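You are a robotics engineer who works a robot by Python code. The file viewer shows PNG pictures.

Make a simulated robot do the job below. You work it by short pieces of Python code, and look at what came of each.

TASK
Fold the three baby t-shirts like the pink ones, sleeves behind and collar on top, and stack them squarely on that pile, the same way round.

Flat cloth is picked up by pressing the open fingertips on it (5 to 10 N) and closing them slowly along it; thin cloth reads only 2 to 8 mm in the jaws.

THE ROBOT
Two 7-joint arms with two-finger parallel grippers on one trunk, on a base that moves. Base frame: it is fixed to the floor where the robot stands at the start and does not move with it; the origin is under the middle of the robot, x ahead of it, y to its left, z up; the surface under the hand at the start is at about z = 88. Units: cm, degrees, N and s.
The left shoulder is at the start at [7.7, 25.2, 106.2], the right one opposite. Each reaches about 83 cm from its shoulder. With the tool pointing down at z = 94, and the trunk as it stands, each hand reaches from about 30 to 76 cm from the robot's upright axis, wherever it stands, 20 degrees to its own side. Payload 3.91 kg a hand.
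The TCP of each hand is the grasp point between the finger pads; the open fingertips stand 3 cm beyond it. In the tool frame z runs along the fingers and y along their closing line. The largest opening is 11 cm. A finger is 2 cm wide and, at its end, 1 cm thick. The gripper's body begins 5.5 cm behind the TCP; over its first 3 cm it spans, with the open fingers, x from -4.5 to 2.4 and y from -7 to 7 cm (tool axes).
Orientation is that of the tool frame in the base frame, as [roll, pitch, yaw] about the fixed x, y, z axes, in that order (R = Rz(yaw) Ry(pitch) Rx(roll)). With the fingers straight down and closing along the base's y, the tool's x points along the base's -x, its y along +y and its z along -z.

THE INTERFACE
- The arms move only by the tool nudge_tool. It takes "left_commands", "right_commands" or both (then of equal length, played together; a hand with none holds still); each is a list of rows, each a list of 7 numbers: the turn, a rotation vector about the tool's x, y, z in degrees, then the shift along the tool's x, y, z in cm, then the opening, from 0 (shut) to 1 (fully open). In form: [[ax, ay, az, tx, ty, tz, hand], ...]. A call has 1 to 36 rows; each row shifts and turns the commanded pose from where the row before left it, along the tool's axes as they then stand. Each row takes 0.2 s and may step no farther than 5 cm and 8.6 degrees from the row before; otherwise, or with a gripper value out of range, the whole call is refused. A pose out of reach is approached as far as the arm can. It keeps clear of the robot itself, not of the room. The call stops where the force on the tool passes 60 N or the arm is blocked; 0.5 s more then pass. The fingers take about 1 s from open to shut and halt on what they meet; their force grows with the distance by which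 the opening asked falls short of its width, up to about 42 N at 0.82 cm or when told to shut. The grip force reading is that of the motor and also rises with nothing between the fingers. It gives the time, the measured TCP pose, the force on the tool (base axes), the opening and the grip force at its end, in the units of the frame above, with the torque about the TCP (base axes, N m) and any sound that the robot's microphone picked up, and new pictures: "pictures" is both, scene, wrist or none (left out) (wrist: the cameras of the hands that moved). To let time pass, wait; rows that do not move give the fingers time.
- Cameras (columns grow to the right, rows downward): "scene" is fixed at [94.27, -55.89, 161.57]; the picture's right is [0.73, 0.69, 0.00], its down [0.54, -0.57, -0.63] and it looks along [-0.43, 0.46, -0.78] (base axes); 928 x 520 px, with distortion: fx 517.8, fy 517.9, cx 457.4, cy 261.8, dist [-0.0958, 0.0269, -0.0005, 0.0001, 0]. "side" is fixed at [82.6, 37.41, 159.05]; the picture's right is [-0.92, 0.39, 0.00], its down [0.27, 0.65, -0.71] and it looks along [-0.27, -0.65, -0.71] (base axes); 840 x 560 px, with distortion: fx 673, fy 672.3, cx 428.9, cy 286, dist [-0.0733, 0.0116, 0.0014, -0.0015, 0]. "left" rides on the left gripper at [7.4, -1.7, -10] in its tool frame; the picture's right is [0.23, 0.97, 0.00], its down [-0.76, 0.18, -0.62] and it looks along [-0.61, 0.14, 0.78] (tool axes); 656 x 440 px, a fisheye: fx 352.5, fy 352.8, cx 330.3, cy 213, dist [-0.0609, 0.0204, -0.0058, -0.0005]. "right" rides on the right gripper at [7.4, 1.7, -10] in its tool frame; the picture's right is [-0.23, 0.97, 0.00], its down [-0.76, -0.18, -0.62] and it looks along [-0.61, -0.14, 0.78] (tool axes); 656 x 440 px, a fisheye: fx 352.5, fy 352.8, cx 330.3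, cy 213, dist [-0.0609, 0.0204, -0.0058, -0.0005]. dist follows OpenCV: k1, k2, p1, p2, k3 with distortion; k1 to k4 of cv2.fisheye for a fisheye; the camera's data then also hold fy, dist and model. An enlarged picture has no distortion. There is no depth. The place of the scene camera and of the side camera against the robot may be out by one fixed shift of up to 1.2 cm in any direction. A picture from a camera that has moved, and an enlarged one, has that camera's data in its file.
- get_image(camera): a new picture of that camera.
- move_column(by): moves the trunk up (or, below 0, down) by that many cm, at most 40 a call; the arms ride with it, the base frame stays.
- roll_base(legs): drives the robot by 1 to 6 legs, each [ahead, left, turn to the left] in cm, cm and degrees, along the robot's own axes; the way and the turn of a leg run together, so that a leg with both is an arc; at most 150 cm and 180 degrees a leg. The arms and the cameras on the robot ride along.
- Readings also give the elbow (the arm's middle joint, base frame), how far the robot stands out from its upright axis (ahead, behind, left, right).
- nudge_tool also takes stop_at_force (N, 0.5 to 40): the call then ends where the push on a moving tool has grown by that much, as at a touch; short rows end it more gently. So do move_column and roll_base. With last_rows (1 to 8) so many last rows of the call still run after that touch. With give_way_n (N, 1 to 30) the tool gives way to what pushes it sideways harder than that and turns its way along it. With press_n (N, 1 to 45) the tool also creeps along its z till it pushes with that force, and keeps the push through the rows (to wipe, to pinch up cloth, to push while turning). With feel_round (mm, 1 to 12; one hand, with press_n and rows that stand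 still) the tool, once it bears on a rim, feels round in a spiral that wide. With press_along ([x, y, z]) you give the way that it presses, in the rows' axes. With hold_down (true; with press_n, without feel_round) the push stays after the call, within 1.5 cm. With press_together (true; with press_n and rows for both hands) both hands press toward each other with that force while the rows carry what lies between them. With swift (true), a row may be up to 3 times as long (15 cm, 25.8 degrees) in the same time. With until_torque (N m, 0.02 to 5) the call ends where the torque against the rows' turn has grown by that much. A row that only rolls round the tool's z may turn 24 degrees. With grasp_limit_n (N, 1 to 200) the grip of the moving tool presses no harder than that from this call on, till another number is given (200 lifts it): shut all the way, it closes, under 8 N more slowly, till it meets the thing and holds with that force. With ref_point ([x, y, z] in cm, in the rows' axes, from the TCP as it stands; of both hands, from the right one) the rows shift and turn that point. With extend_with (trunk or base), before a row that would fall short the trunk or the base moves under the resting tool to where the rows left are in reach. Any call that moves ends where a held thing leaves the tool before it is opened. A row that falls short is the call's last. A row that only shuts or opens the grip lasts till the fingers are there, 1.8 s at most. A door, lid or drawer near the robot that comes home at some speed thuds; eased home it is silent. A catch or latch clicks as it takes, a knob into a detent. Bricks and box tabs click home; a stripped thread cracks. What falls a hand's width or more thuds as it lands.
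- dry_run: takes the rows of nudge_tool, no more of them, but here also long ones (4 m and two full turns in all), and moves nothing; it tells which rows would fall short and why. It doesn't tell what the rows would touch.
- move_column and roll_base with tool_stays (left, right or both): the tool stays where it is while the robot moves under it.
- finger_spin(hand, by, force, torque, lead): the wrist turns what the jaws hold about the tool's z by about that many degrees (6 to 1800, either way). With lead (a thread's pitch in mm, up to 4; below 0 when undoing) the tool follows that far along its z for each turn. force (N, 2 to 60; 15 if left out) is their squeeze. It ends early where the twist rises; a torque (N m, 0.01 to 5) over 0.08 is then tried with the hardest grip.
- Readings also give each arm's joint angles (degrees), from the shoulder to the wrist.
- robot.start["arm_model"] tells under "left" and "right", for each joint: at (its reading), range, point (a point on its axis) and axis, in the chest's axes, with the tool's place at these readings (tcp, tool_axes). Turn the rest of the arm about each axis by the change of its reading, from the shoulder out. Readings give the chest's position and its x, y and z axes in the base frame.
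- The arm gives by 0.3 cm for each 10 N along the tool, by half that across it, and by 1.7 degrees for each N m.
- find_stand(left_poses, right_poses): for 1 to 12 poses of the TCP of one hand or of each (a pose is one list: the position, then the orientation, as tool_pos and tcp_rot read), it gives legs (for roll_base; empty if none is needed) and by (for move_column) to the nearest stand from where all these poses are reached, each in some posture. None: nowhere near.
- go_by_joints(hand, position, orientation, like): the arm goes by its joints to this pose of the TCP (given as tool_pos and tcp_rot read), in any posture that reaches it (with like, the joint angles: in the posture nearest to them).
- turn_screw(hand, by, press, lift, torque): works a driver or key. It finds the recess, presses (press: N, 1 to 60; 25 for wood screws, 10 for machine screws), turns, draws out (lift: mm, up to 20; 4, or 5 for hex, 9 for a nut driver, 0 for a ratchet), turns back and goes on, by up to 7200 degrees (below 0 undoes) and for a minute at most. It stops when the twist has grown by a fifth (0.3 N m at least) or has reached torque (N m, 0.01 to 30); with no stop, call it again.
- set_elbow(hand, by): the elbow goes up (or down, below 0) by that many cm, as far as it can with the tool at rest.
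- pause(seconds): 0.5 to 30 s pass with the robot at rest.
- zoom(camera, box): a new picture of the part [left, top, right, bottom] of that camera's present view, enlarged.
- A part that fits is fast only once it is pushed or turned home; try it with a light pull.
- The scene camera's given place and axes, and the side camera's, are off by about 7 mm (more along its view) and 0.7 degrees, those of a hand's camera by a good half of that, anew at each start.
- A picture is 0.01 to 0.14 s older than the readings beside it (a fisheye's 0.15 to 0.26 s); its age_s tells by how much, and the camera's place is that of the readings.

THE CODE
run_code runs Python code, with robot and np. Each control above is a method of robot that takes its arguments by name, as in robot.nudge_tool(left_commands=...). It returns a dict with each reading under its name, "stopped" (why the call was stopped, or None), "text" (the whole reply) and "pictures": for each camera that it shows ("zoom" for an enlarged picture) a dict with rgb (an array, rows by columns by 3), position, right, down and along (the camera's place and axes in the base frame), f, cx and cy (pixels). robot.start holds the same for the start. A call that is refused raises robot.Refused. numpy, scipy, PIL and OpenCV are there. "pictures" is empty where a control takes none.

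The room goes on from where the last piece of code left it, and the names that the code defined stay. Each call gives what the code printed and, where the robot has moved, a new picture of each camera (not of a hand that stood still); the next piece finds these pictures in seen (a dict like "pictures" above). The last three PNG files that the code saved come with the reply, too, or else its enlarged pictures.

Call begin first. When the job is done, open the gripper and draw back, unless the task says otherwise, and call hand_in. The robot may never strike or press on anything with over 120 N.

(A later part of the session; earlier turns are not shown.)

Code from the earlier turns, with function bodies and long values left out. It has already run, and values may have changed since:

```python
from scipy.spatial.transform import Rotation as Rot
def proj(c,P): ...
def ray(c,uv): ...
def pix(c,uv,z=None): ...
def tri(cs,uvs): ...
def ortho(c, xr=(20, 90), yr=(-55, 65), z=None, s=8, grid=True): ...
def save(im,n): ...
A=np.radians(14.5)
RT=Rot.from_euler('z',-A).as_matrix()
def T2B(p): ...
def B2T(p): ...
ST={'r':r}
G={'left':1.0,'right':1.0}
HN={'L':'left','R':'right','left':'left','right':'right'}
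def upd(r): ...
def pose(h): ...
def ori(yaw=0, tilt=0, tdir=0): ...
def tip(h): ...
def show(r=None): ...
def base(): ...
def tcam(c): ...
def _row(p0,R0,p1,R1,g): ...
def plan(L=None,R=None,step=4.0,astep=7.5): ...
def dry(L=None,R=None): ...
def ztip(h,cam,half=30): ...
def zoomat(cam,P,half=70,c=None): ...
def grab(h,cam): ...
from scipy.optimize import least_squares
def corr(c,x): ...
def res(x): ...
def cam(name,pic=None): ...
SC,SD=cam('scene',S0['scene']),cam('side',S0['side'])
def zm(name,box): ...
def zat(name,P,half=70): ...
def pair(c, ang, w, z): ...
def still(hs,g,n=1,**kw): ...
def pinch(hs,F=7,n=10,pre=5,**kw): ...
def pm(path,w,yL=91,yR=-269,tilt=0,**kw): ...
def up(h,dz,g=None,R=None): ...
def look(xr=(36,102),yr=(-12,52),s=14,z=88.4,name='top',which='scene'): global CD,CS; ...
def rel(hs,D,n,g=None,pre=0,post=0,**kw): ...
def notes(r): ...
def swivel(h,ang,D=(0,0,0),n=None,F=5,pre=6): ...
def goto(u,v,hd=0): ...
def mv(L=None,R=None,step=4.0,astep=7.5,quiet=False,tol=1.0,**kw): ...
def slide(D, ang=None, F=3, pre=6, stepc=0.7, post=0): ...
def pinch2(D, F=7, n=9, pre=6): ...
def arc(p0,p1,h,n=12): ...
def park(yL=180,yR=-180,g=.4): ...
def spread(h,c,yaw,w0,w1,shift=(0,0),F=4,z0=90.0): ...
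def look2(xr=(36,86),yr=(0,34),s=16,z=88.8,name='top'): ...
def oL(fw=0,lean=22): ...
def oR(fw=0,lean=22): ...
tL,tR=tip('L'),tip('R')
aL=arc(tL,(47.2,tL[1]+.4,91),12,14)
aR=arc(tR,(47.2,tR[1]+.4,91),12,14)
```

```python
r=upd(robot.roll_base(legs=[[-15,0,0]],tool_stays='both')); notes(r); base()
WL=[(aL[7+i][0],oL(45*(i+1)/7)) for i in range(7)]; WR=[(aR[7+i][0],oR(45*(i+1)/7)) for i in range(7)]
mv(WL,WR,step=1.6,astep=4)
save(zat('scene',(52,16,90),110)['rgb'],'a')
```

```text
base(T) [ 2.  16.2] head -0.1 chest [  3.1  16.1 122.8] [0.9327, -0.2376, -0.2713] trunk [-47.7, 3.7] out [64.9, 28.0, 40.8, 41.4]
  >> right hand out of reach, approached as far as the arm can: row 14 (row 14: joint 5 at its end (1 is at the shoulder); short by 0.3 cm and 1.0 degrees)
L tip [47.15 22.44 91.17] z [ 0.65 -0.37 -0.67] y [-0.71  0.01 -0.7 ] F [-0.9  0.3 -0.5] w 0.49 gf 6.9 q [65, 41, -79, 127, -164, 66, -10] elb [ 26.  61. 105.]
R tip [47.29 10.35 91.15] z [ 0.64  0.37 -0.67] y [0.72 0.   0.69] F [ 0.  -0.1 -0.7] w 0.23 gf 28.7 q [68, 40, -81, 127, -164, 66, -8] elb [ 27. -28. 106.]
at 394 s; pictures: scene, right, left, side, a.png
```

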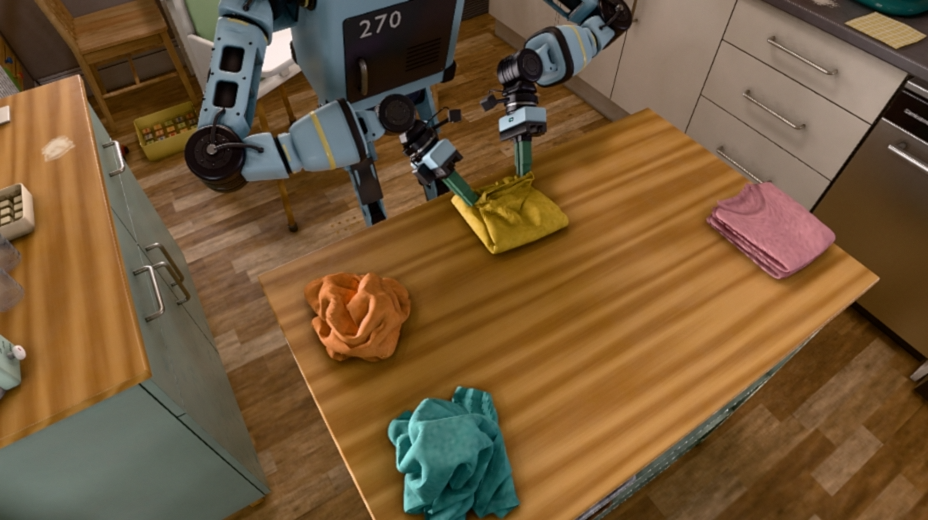

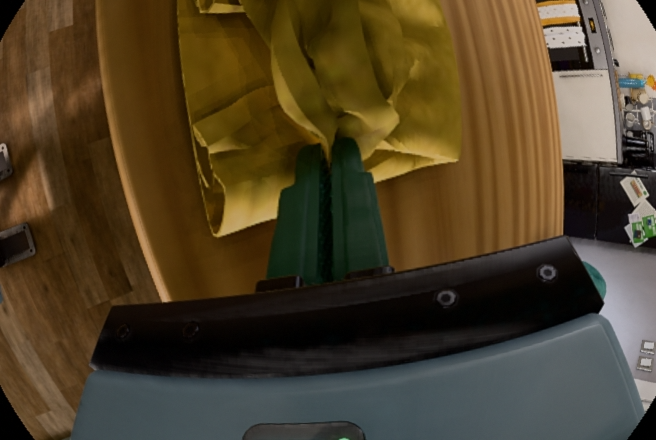

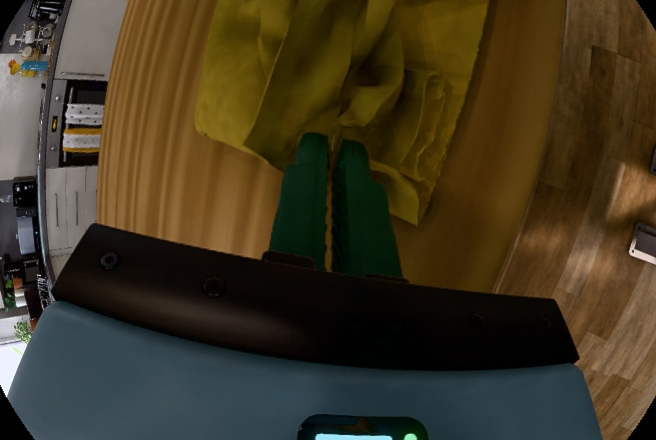

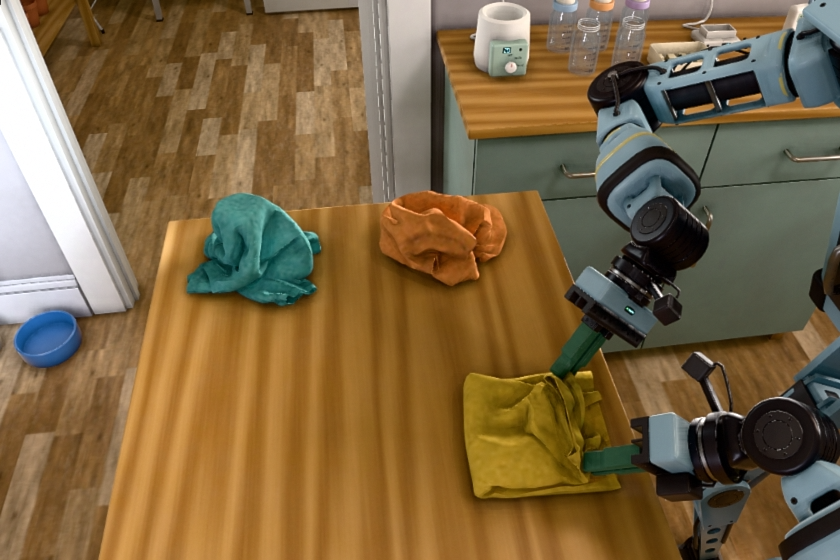

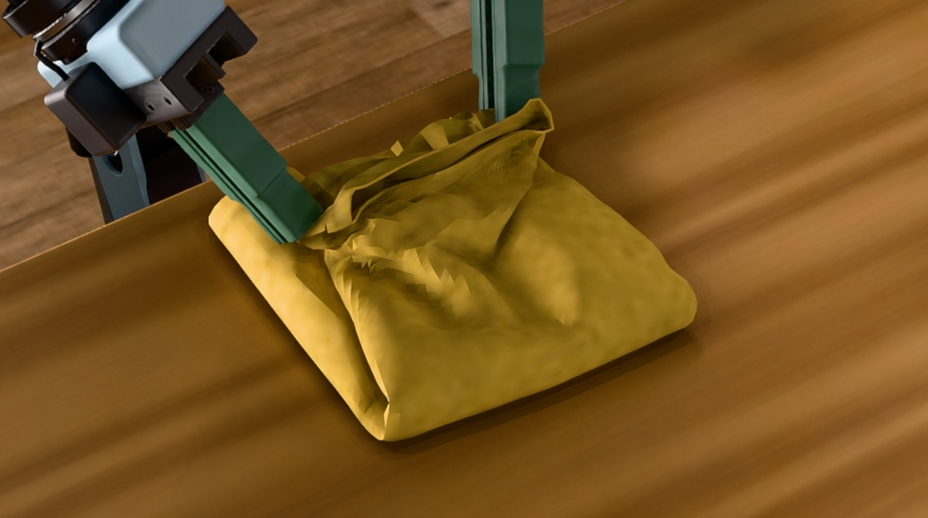

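```python
print(pix(SD,[(465,378),(475,497)],89).round(1))
mv(L=((47,23.4,91.2),oL(42)),R=((47,8.6,91.2),oR(42)),step=.6)
save(zat('scene',(52,16,90),110)['rgb'],'a')
still('LR',.22,n=4); still('LR',.22,n=2)
save(zat('scene',(52,16,90),110)['rgb'],'b')
```

```text
[[58.3  7.1 89. ]
 [60.1 23.4 89. ]]
L tip [46.96 23.38 90.96] z [ 0.63 -0.38 -0.68] y [-0.73 -0.   -0.68] F [ 0.3 -1.2  0. ] w 0.49 gf 7.1 q [61, 41, -74, 127, -162, 66, -14] elb [ 25.  61. 104.]
R tip [47.01  8.72 91.28] z [ 0.62  0.38 -0.68] y [ 0.74 -0.    0.67] F [0.1 0.7 0. ] w 0.23 gf 28.6 q [68, 44, -81, 128, -161, 64, -9] elb [ 26. -30. 107.]
at 397 s; pictures: scene, right, left, side, a.png, b.png
```

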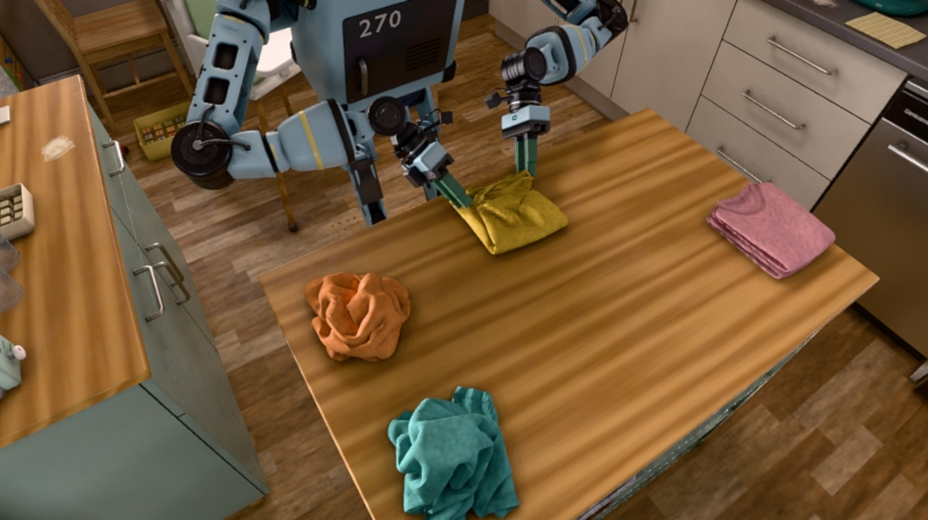

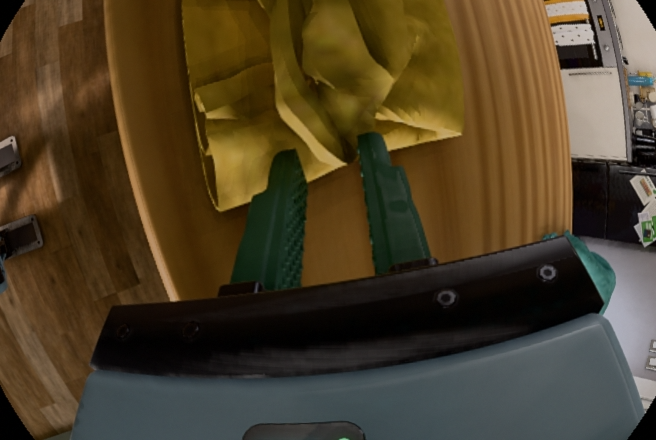

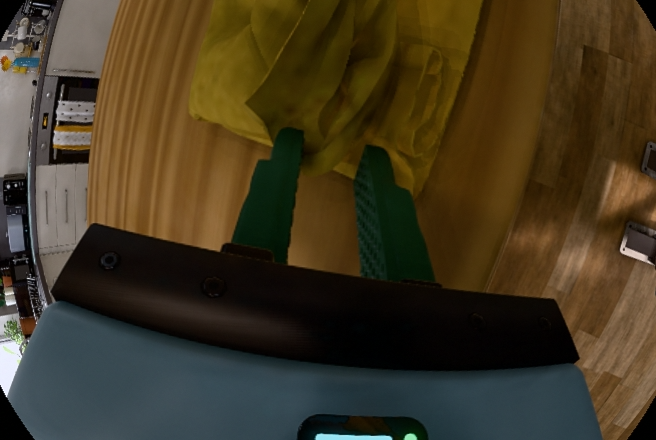

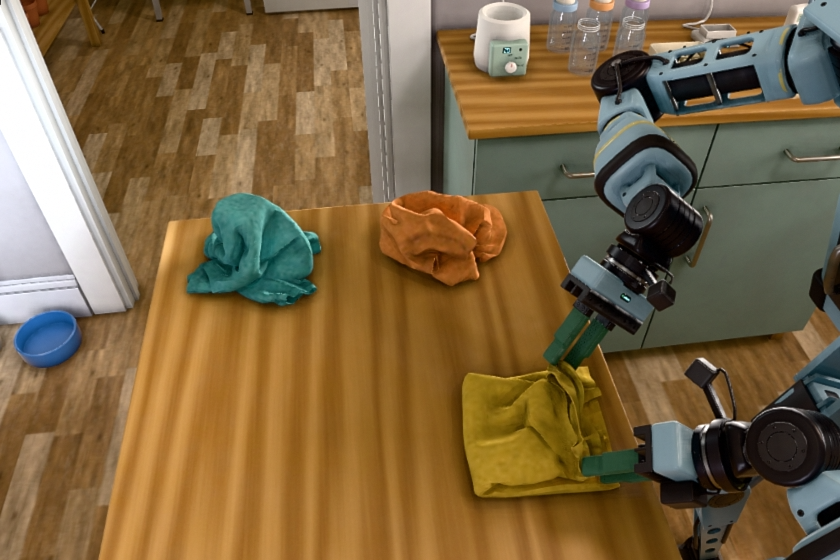

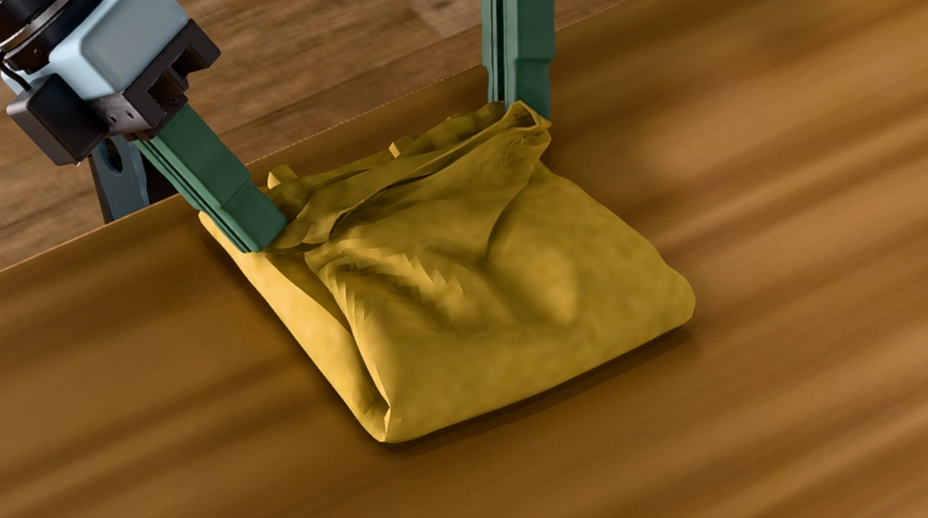

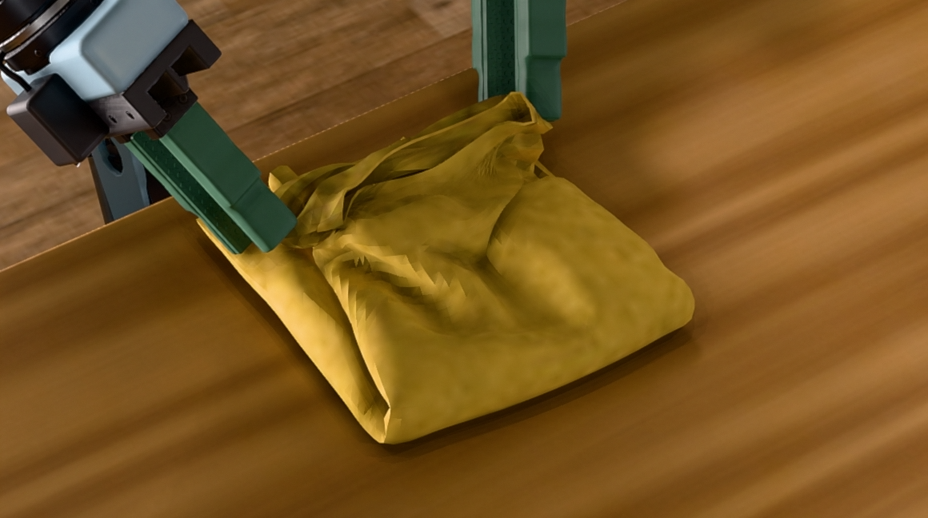

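```python
mv(L=[((41,23,91.6),oL(38)),((41,27,98),oL(20)),((46,36,104),oL(0,0))],R=[((41,9.2,91.6),oR(38)),((41,5,98),oR(20)),((44,-8,106),oR(0,0))],step=1.5,astep=5,quiet=True)
park(90,-90); look2((34,66),(2,30),20,89.8); save(zat('scene',(52,16,90),110)['rgb'],'a'); save(zat('side',(52,16,90),130)['rgb'],'b')
```

```text
at 405 s; pictures: scene, right, left, side, top.png, a.png, b.png
```

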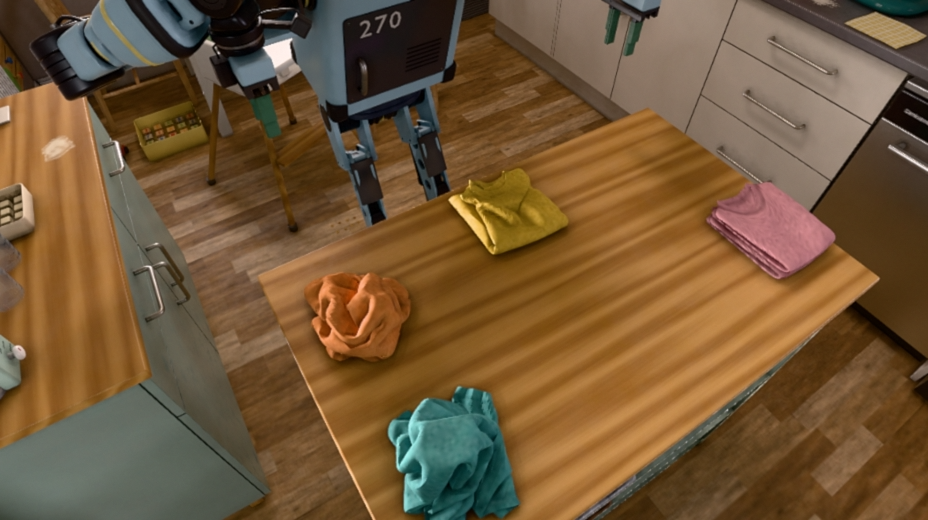

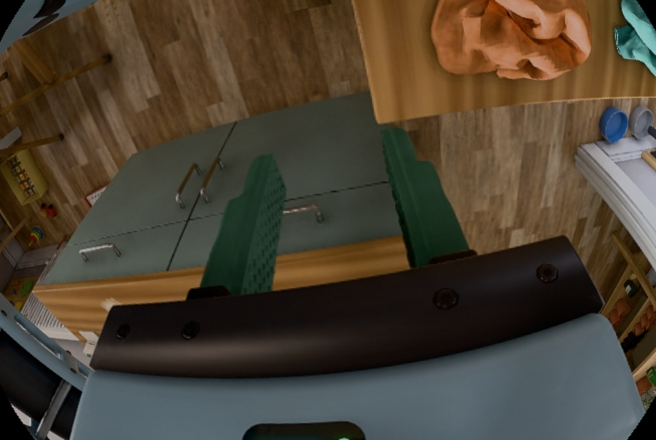

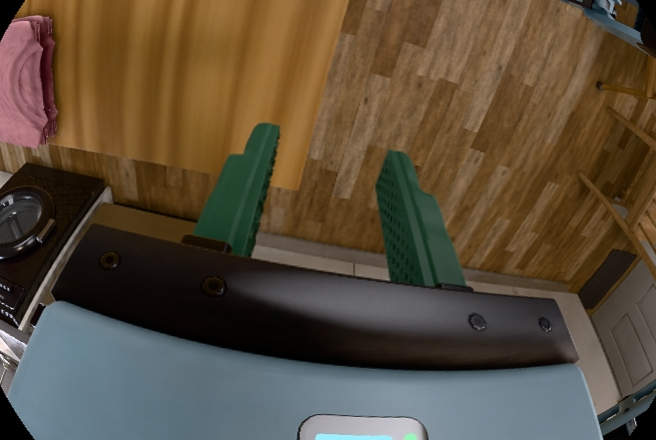

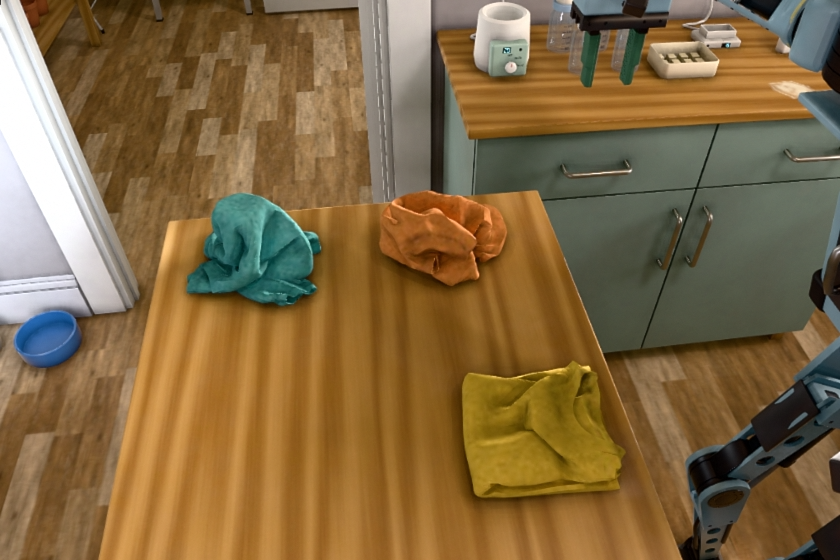

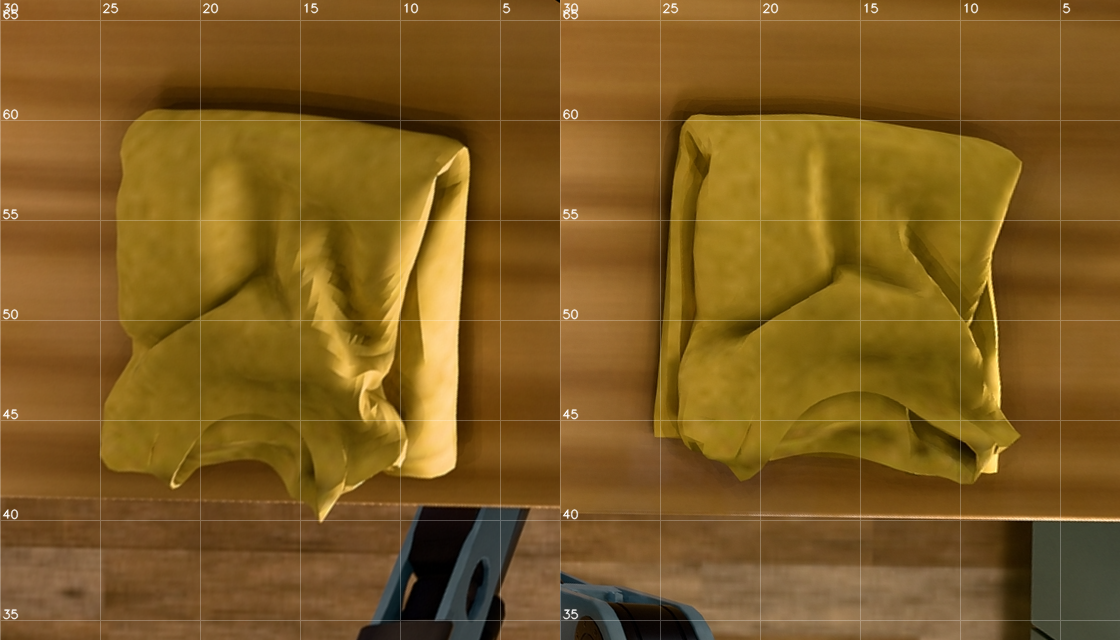

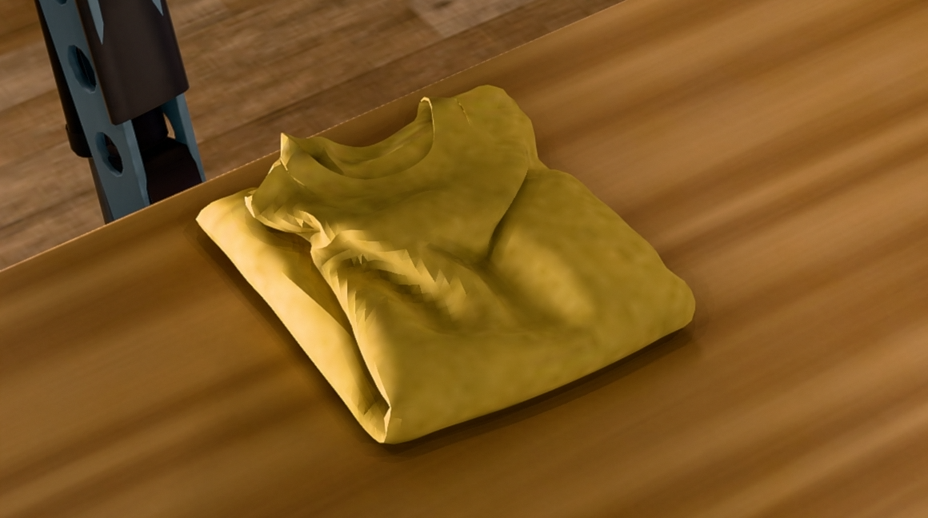

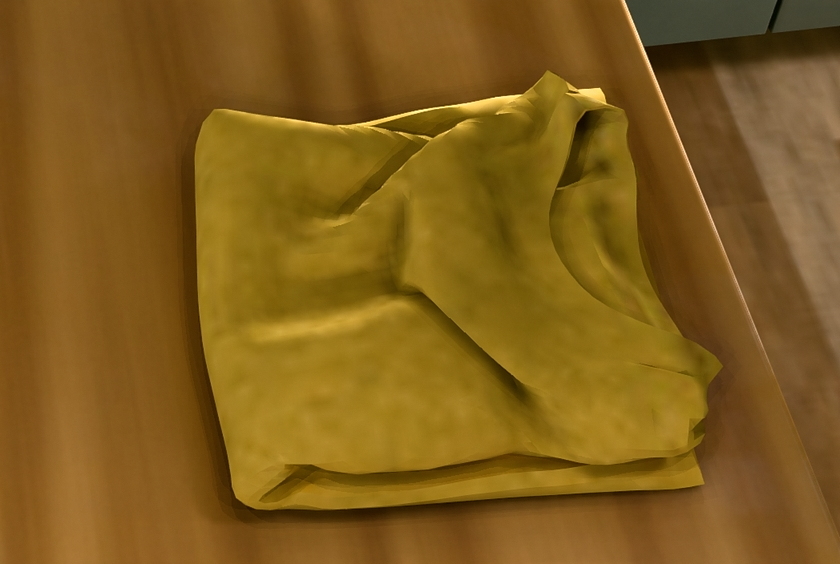

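```python
AM=robot.start['arm_model']
def chest(b=None):
    r=ST['r']; p=B2T(r['chest position']); R=RT.T@np.array(r['chest axes']).T
    if b is not None:
        x,y,h=r['robot x, y, heading']; b0=B2T([x,y,0]); h+=np.degrees(A)
        Rz=Rot.from_euler('z',b[2]-h,degrees=True).as_matrix(); p=Rz@(p-b0)+[b[0],b[1],0]; R=Rz@R
    return p,R
def fk(h,q,ch=None):
    m=AM[HN[h]]; cp,cR=ch or chest(); R=np.eye(3);t=np.zeros(3);pts=[]
    for i in range(7):
        a=np.array(m['axis'][i]);a/=np.linalg.norm(a);p=np.array(m['point'][i]); pts.append(cR@(R@p+t)+cp)
        Ri=Rot.from_rotvec(a*np.radians(q[i]-m['at'][i])).as_matrix(); t=R@(p-Ri@p)+t; R=R@Ri
    Rt=cR@R@np.array(m['tool_axes']).T; P=cR@(R@np.array(m['tcp'])+t)+cp
    return P+3*Rt[:,2],Rt,pts
def ik(h,t,R,q0,ch=None,w=0.004):
    rg=np.array(AM[HN[h]]['range']); q0=np.clip(np.array(q0,float),rg[:,0]+1.1,rg[:,1]-1.1); ch=ch or chest()
    def f(q):
        p,Rr,_=fk(h,q,ch); return np.r_[p-t,Rot.from_matrix(Rr@R.T).as_rotvec()*30,(q-q0)*w]
    s=least_squares(f,q0,bounds=(rg[:,0]+1,rg[:,1]-1)); return s.x,np.linalg.norm(s.fun[:6]),fk(h,s.x,ch)[2][3]
for h in'LR': print(fk(h,ST['r'][HN[h]+'_joint angles'])[0].round(1),tip(h).round(1))
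def gL(pitch=30,toe=15,out=True):   # fingers ahead, pitched down, closing up/down
    return Rot.from_euler('z',-toe,degrees=True).as_matrix()@ori(270 if out else 90,90-pitch,0)
def gR(pitch=30,toe=15,out=True):
    return Rot.from_euler('z',toe,degrees=True).as_matrix()@ori(-270 if out else -90,90-pitch,0)
for b,t,pt in[((-6,16,0),(40,22,88.5),25),((-6,16,0),(45,22,112),50),((14,56,0),(88,62,110),50),((14,56,0),(76,62,94),30)]:
    q,e,el=ik('L',np.array(t),gL(pt),[65,30,-60,100,10,-50,-10],chest(b)); print(q.round(0),round(e,2),el.round(0))
print('cabinets',pix(SC,[(612,122),(560,85),(850,300)],0).round(0))
```

```text
[ 40.2  50.3 108.1] [ 40.   50.3 108. ]
[ 35.  -19.7 113.9] [ 35.  -19.7 114. ]
[ 48.  33. -77. 121. -22. -69. -16.] 0.0 [13. 57. 98.]
[ 92.  26. -62. 118.  50. -99. -28.] 0.0 [ 28.  53. 116.]
[ 95.   7. -56.  56.  44. -73. -65.] 0.01 [ 50.  83. 118.]
[ 70.  27. -73.  99.   7. -59. -26.] 0.0 [ 42.  94. 105.]
cabinets [[-38. 156.   0.]
 [-78. 155.   0.]
 [ 97. 158.   0.]]
at 405 s; pictures: none, as the robot has not moved
```

```python
goto(8,20,0)
mv(R=[((50,2,104),ori(-180),.85),((53.5,15.8,97),),((53.5,15.8,91),)],step=3,quiet=True)
slide({'R':(-6.3,0)},F=3,pre=10,stepc=.6)
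mv(R=up('R',7),quiet=True); park(90,-180); look2((30,62),(2,30),20,89.8); save(zat('scene',(46,16,90),110)['rgb'],'a'); save(zat('side',(46,16,90),130)['rgb'],'b')
```

```text
base(T) [ 7.6 19.8] head 0.1 chest [  9.1  19.8 122.8] [0.932, -0.2373, -0.2739] trunk [-47.6, 3.8] out [44.0, 28.0, 62.5, 64.2]
L tip [ 46.14  54.14 108.15] z [ 0.  0. -1.] y [-1.    0.01 -0.  ] F [ 0.7 -0.4  0.7] w 4.4 gf 0.1 q [98, 69, -65, 120, -84, 106, -39] elb [ 25.  75. 121.]
R tip [47.1  15.95 89.2 ] z [ 0. -0. -1.] y [-0. -1.  0.] F [ 0.1 -0.9  2. ] w 9.34 gf 0.1 q [87, 21, -88, 106, -108, 91, 85] elb [ 42. -14. 112.]
at 420 s; pictures: scene, right, left, side, top.png, a.png, b.png
```

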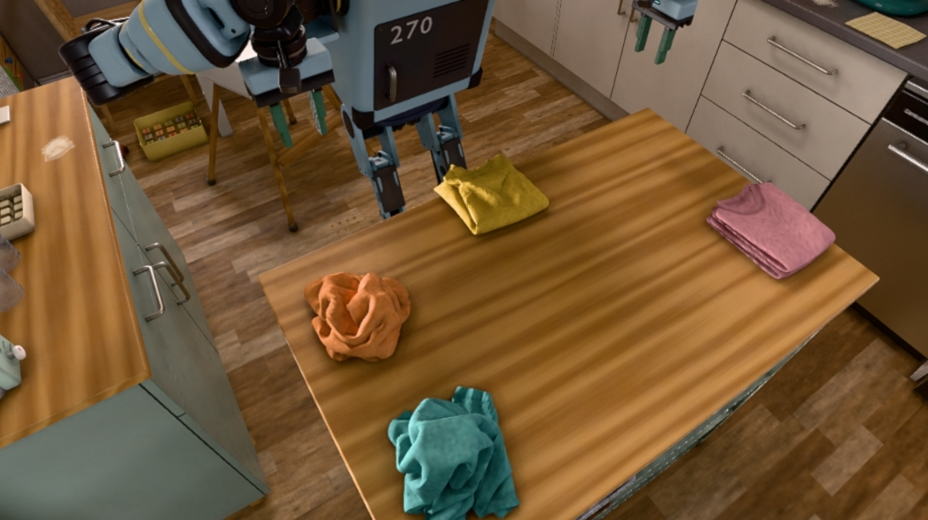

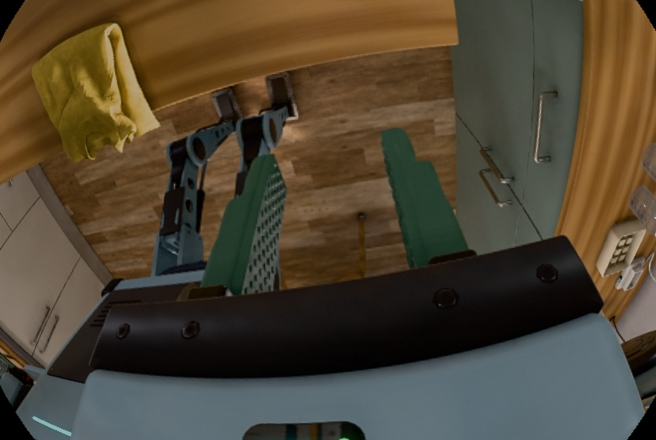

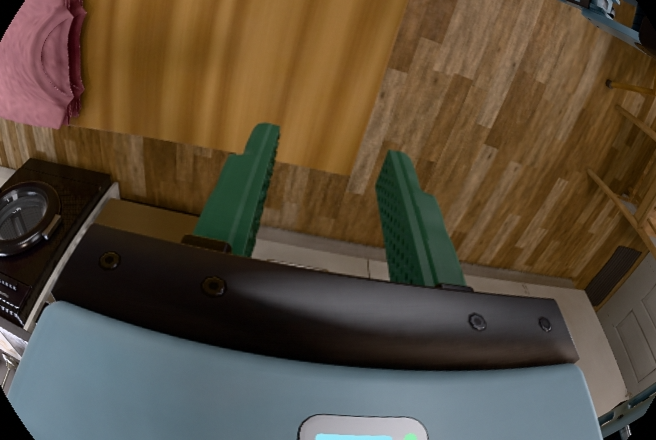

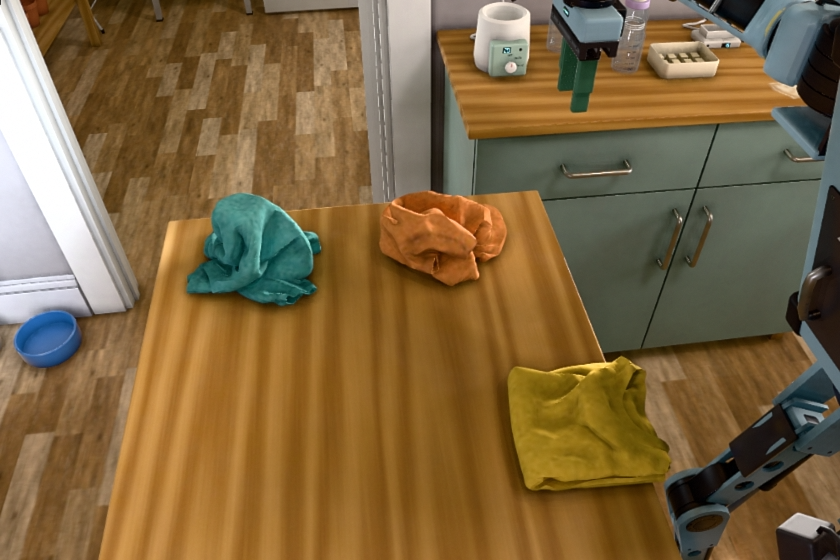

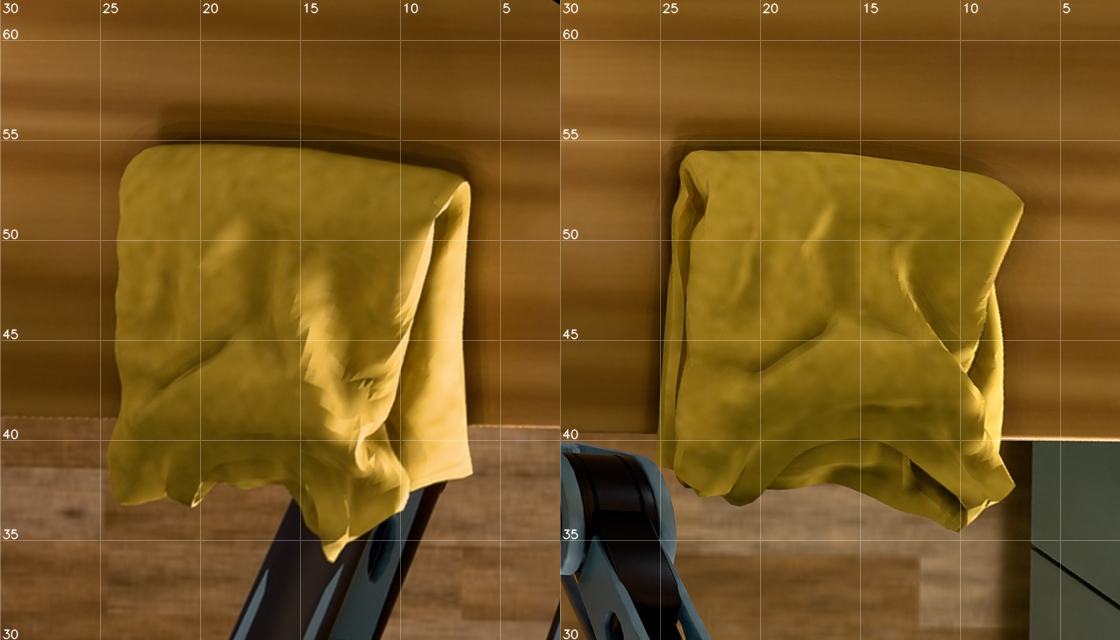

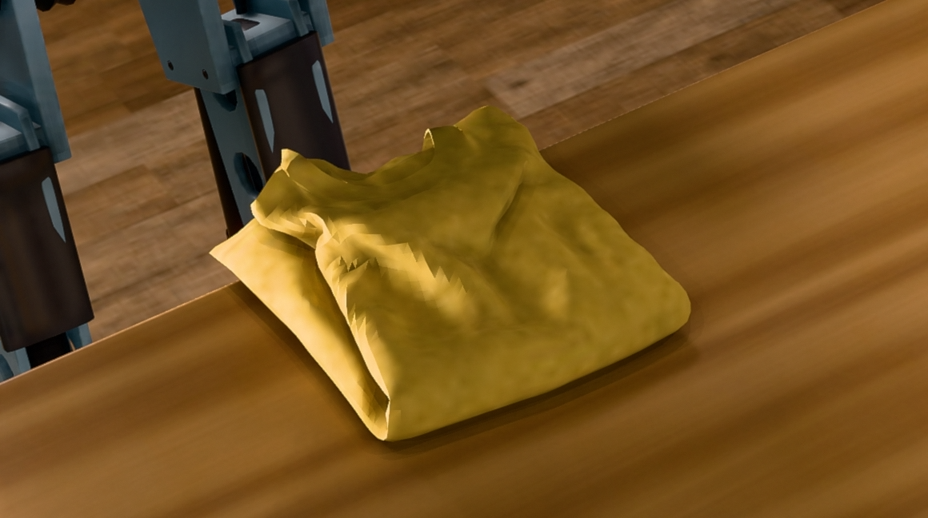

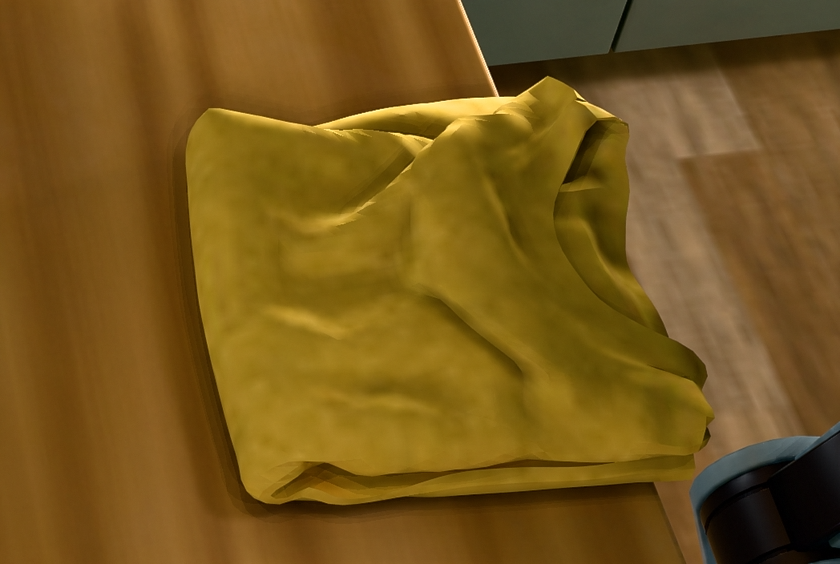

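```python
def gj(h,t,R,like):
    q,e,el=ik(h,np.array(t,float),R,like); print('ik',q.round(0),round(e,2))
    p=T2B(np.array(t,float)-3*R[:,2]); rpy=Rot.from_matrix(RT@R).as_euler('xyz',degrees=True)
    r=upd(robot.go_by_joints(hand=HN[h],position=[float(x) for x in p],orientation=[float(x) for x in rpy],like=[float(x) for x in q])); notes(r)
    if r['stopped']: print('STOPPED',r['stopped'])
    return r
goto(-8,16,0)
gj('L',(36,34,104),gL(25),[60,35,-65,115,10,-70,-15])
gj('R',(36,-2,104),gR(25),[60,35,-65,115,10,-70,-15])
show()
mv(L=((31,23,92),gL(20),.75),R=((31,8.5,92),gR(20),.75),step=2.5)
```

```text
base(T) [-7.7 16. ] head 0.0 chest [ -6.5  16.  122.8] [0.933, -0.2378, -0.2702] trunk [-47.8, 3.6] out [43.5, 28.0, 62.7, 64.1]
ik [ 59.  59. -64. 143.   6. -68. -21.] 2.79
Traceback (most recent call last):
  File "code55", line 9, in <module>
    gj('L',(36,34,104),gL(25),[60,35,-65,115,10,-70,-15])
    ~~^^^^^^^^^^^^^^^^^^^^^^^^^^^^^^^^^^^^^^^^^^^^^^^^^^^
  File "code55", line 5, in gj
    r=upd(robot.go_by_joints(hand=HN[h],position=[float(x) for x in p],orientation=[float(x) for x in rpy],like=[float(x) for x in q])); notes(r)
          ~~~~~~~~~~~~~~~~~~^^^^^^^^^^^^^^^^^^^^^^^^^^^^^^^^^^^^^^^^^^^^^^^^^^^^^^^^^^^^^^^^^^^^^^^^^^^^^^^^^^^^^^^^^^^^^^^^^^^^^^^^^^
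Refused: it found no way there; nothing moved
at 422 s; pictures: scene, right, left, side
```

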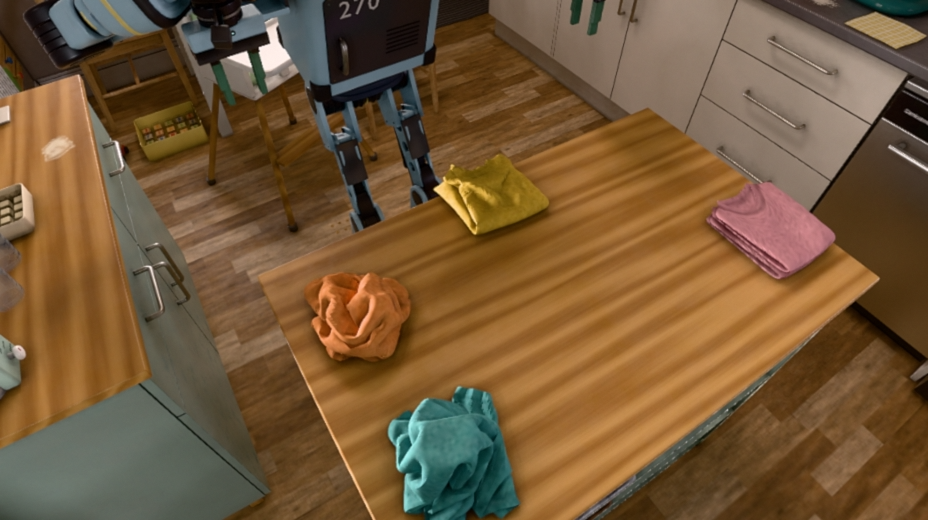

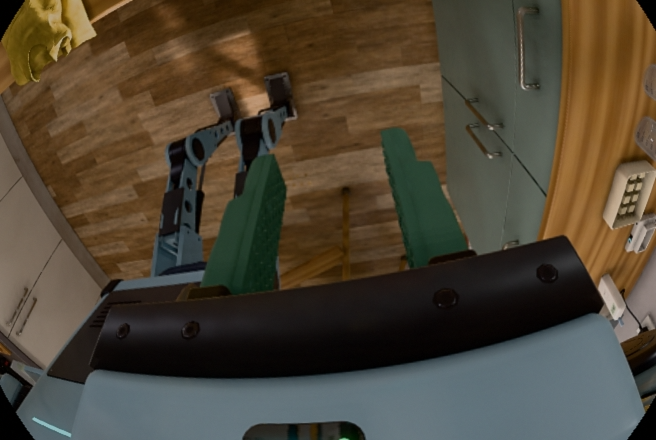

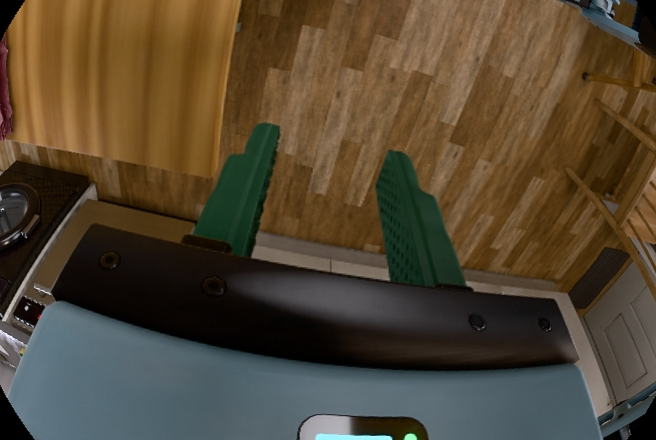

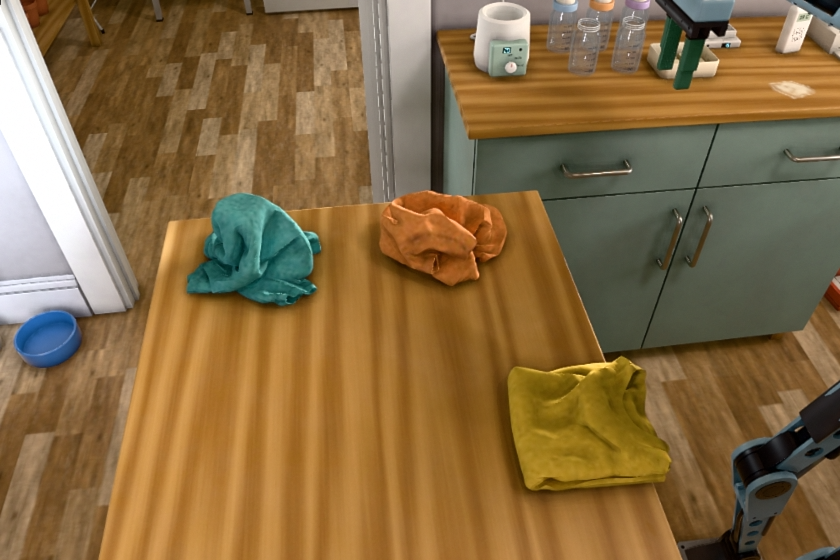

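```python
gj('L',(50,36,108),gL(25),[70,35,-65,115,10,-70,-15])
gj('R',(50,-4,108),gR(25),[70,35,-65,115,10,-70,-15])
show()
for t in[(31,23,92),(33,25,96)]: print(ik('L',np.array(t),gL(20),ST['r']['left_joint angles']))
dry(L=[((42,30,99),),((33,23,92),gL(20),.75)],R=[((42,2,99),),((33,8.5,92),gR(20),.75)])
```

```text
ik [ 75.  55. -64. 123.  24. -58. -31.] 0.0
ik [ 75.  56. -63. 124.  24. -58. -30.] 0.0
L tip [ 50.03  36.   108.08] z [ 0.87 -0.23 -0.42] y [ 0.41 -0.11  0.91] F [0.2 0.1 0.5] w 4.4 gf 0.0 q [74, 54, -62, 123, 24, -59, -32] elb [ 14.  67. 112.]
R tip [ 50.04  -4.01 108.07] z [ 0.88  0.24 -0.42] y [-0.4  -0.11 -0.91] F [-0.1  0.1 -0.4] w 4.37 gf 0.1 q [74, 55, -62, 124, 23, -58, -31] elb [ 14. -35. 113.]
(array([ 41.79485342,  37.14958887, -81.86914927, 133.82093616,
       -35.5409522 , -76.96478413, -14.5756336 ]), np.float64(0.004837280497541583), array([ 8.17927387, 59.01137293, 97.34473555]))
(array([ 46.14994293,  40.71277532, -77.4920044 , 138.90904478,
       -27.00865442, -77.77365065, -17.5133238 ]), np.float64(0.004412212657234057), array([ 9.64005535, 60.77346336, 99.53220567]))
every row is in reach
at 432 s; pictures: scene, right, left, side
```

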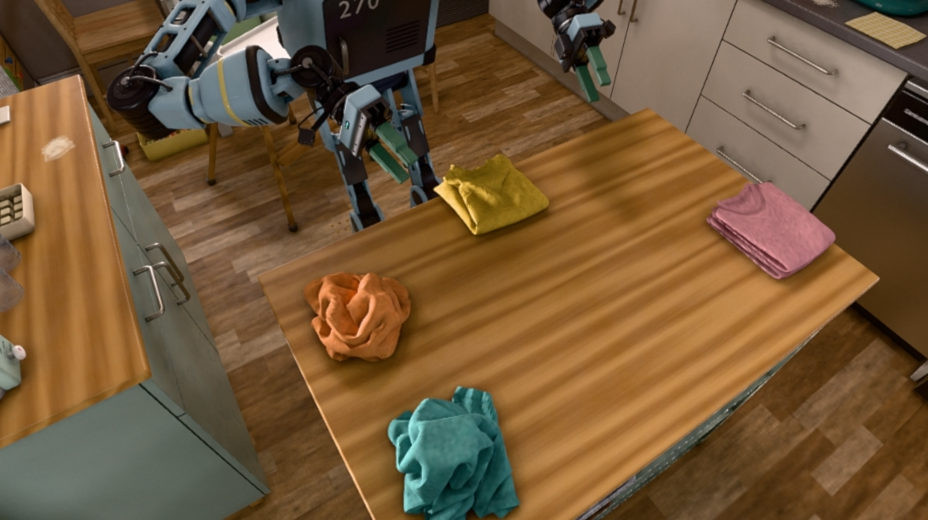

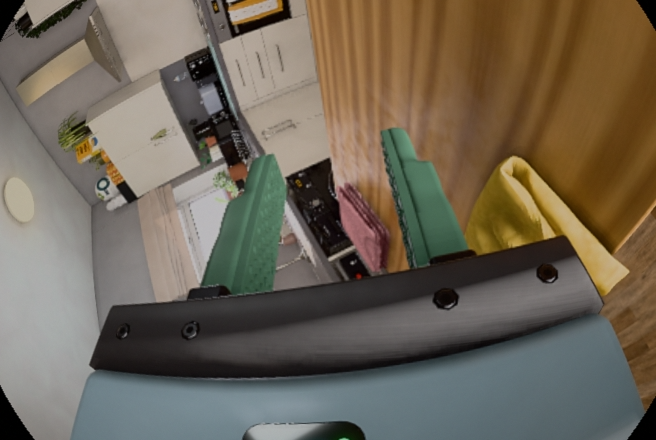

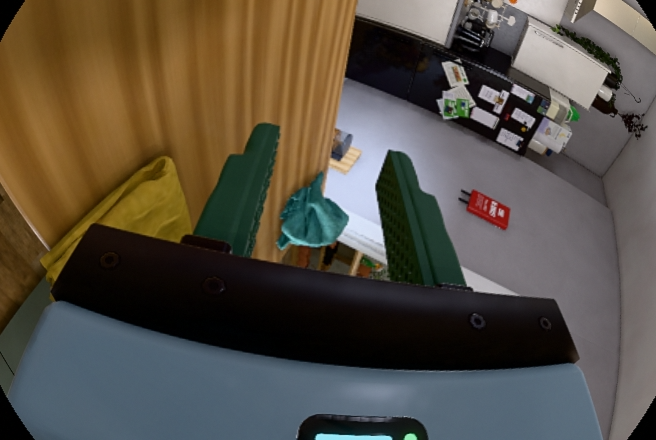

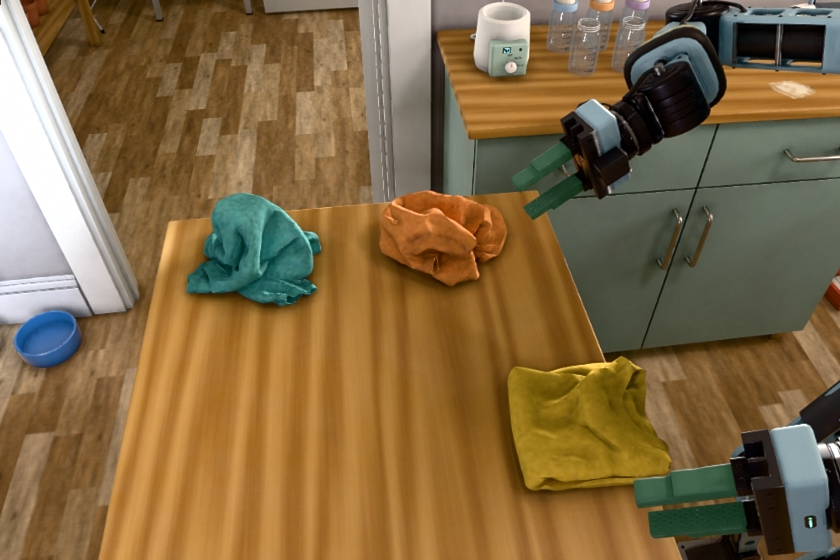

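```python
mv(L=[((40,29,101),),((33,24,95),gL(20),.8),((31.5,23.5,89.3),)],R=[((40,3,101),),((33,8,95),gR(20),.8),((31.5,8.3,89.3),)],step=2.5)
a=cam('left');b=cam('right')
save(np.hstack([np.rot90(a['rgb'],1),np.rot90(b['rgb'],-1)]),'a')
```

```text
L tip [31.49 23.42 89.25] z [ 0.91 -0.24 -0.34] y [ 0.33 -0.08  0.94] F [ 0.  -0.1 -0.4] w 8.77 gf 0.1 q [42, 38, -83, 130, -38, -74, -10] elb [ 8. 59. 97.]
R tip [31.35  8.32 89.42] z [ 0.91  0.24 -0.35] y [-0.34 -0.09 -0.94] F [-0.6 -0.6  0.2] w 8.78 gf 0.0 q [42, 39, -83, 130, -37, -74, -11] elb [  8. -27.  98.]
at 436 s; pictures: scene, right, left, side, a.png
```

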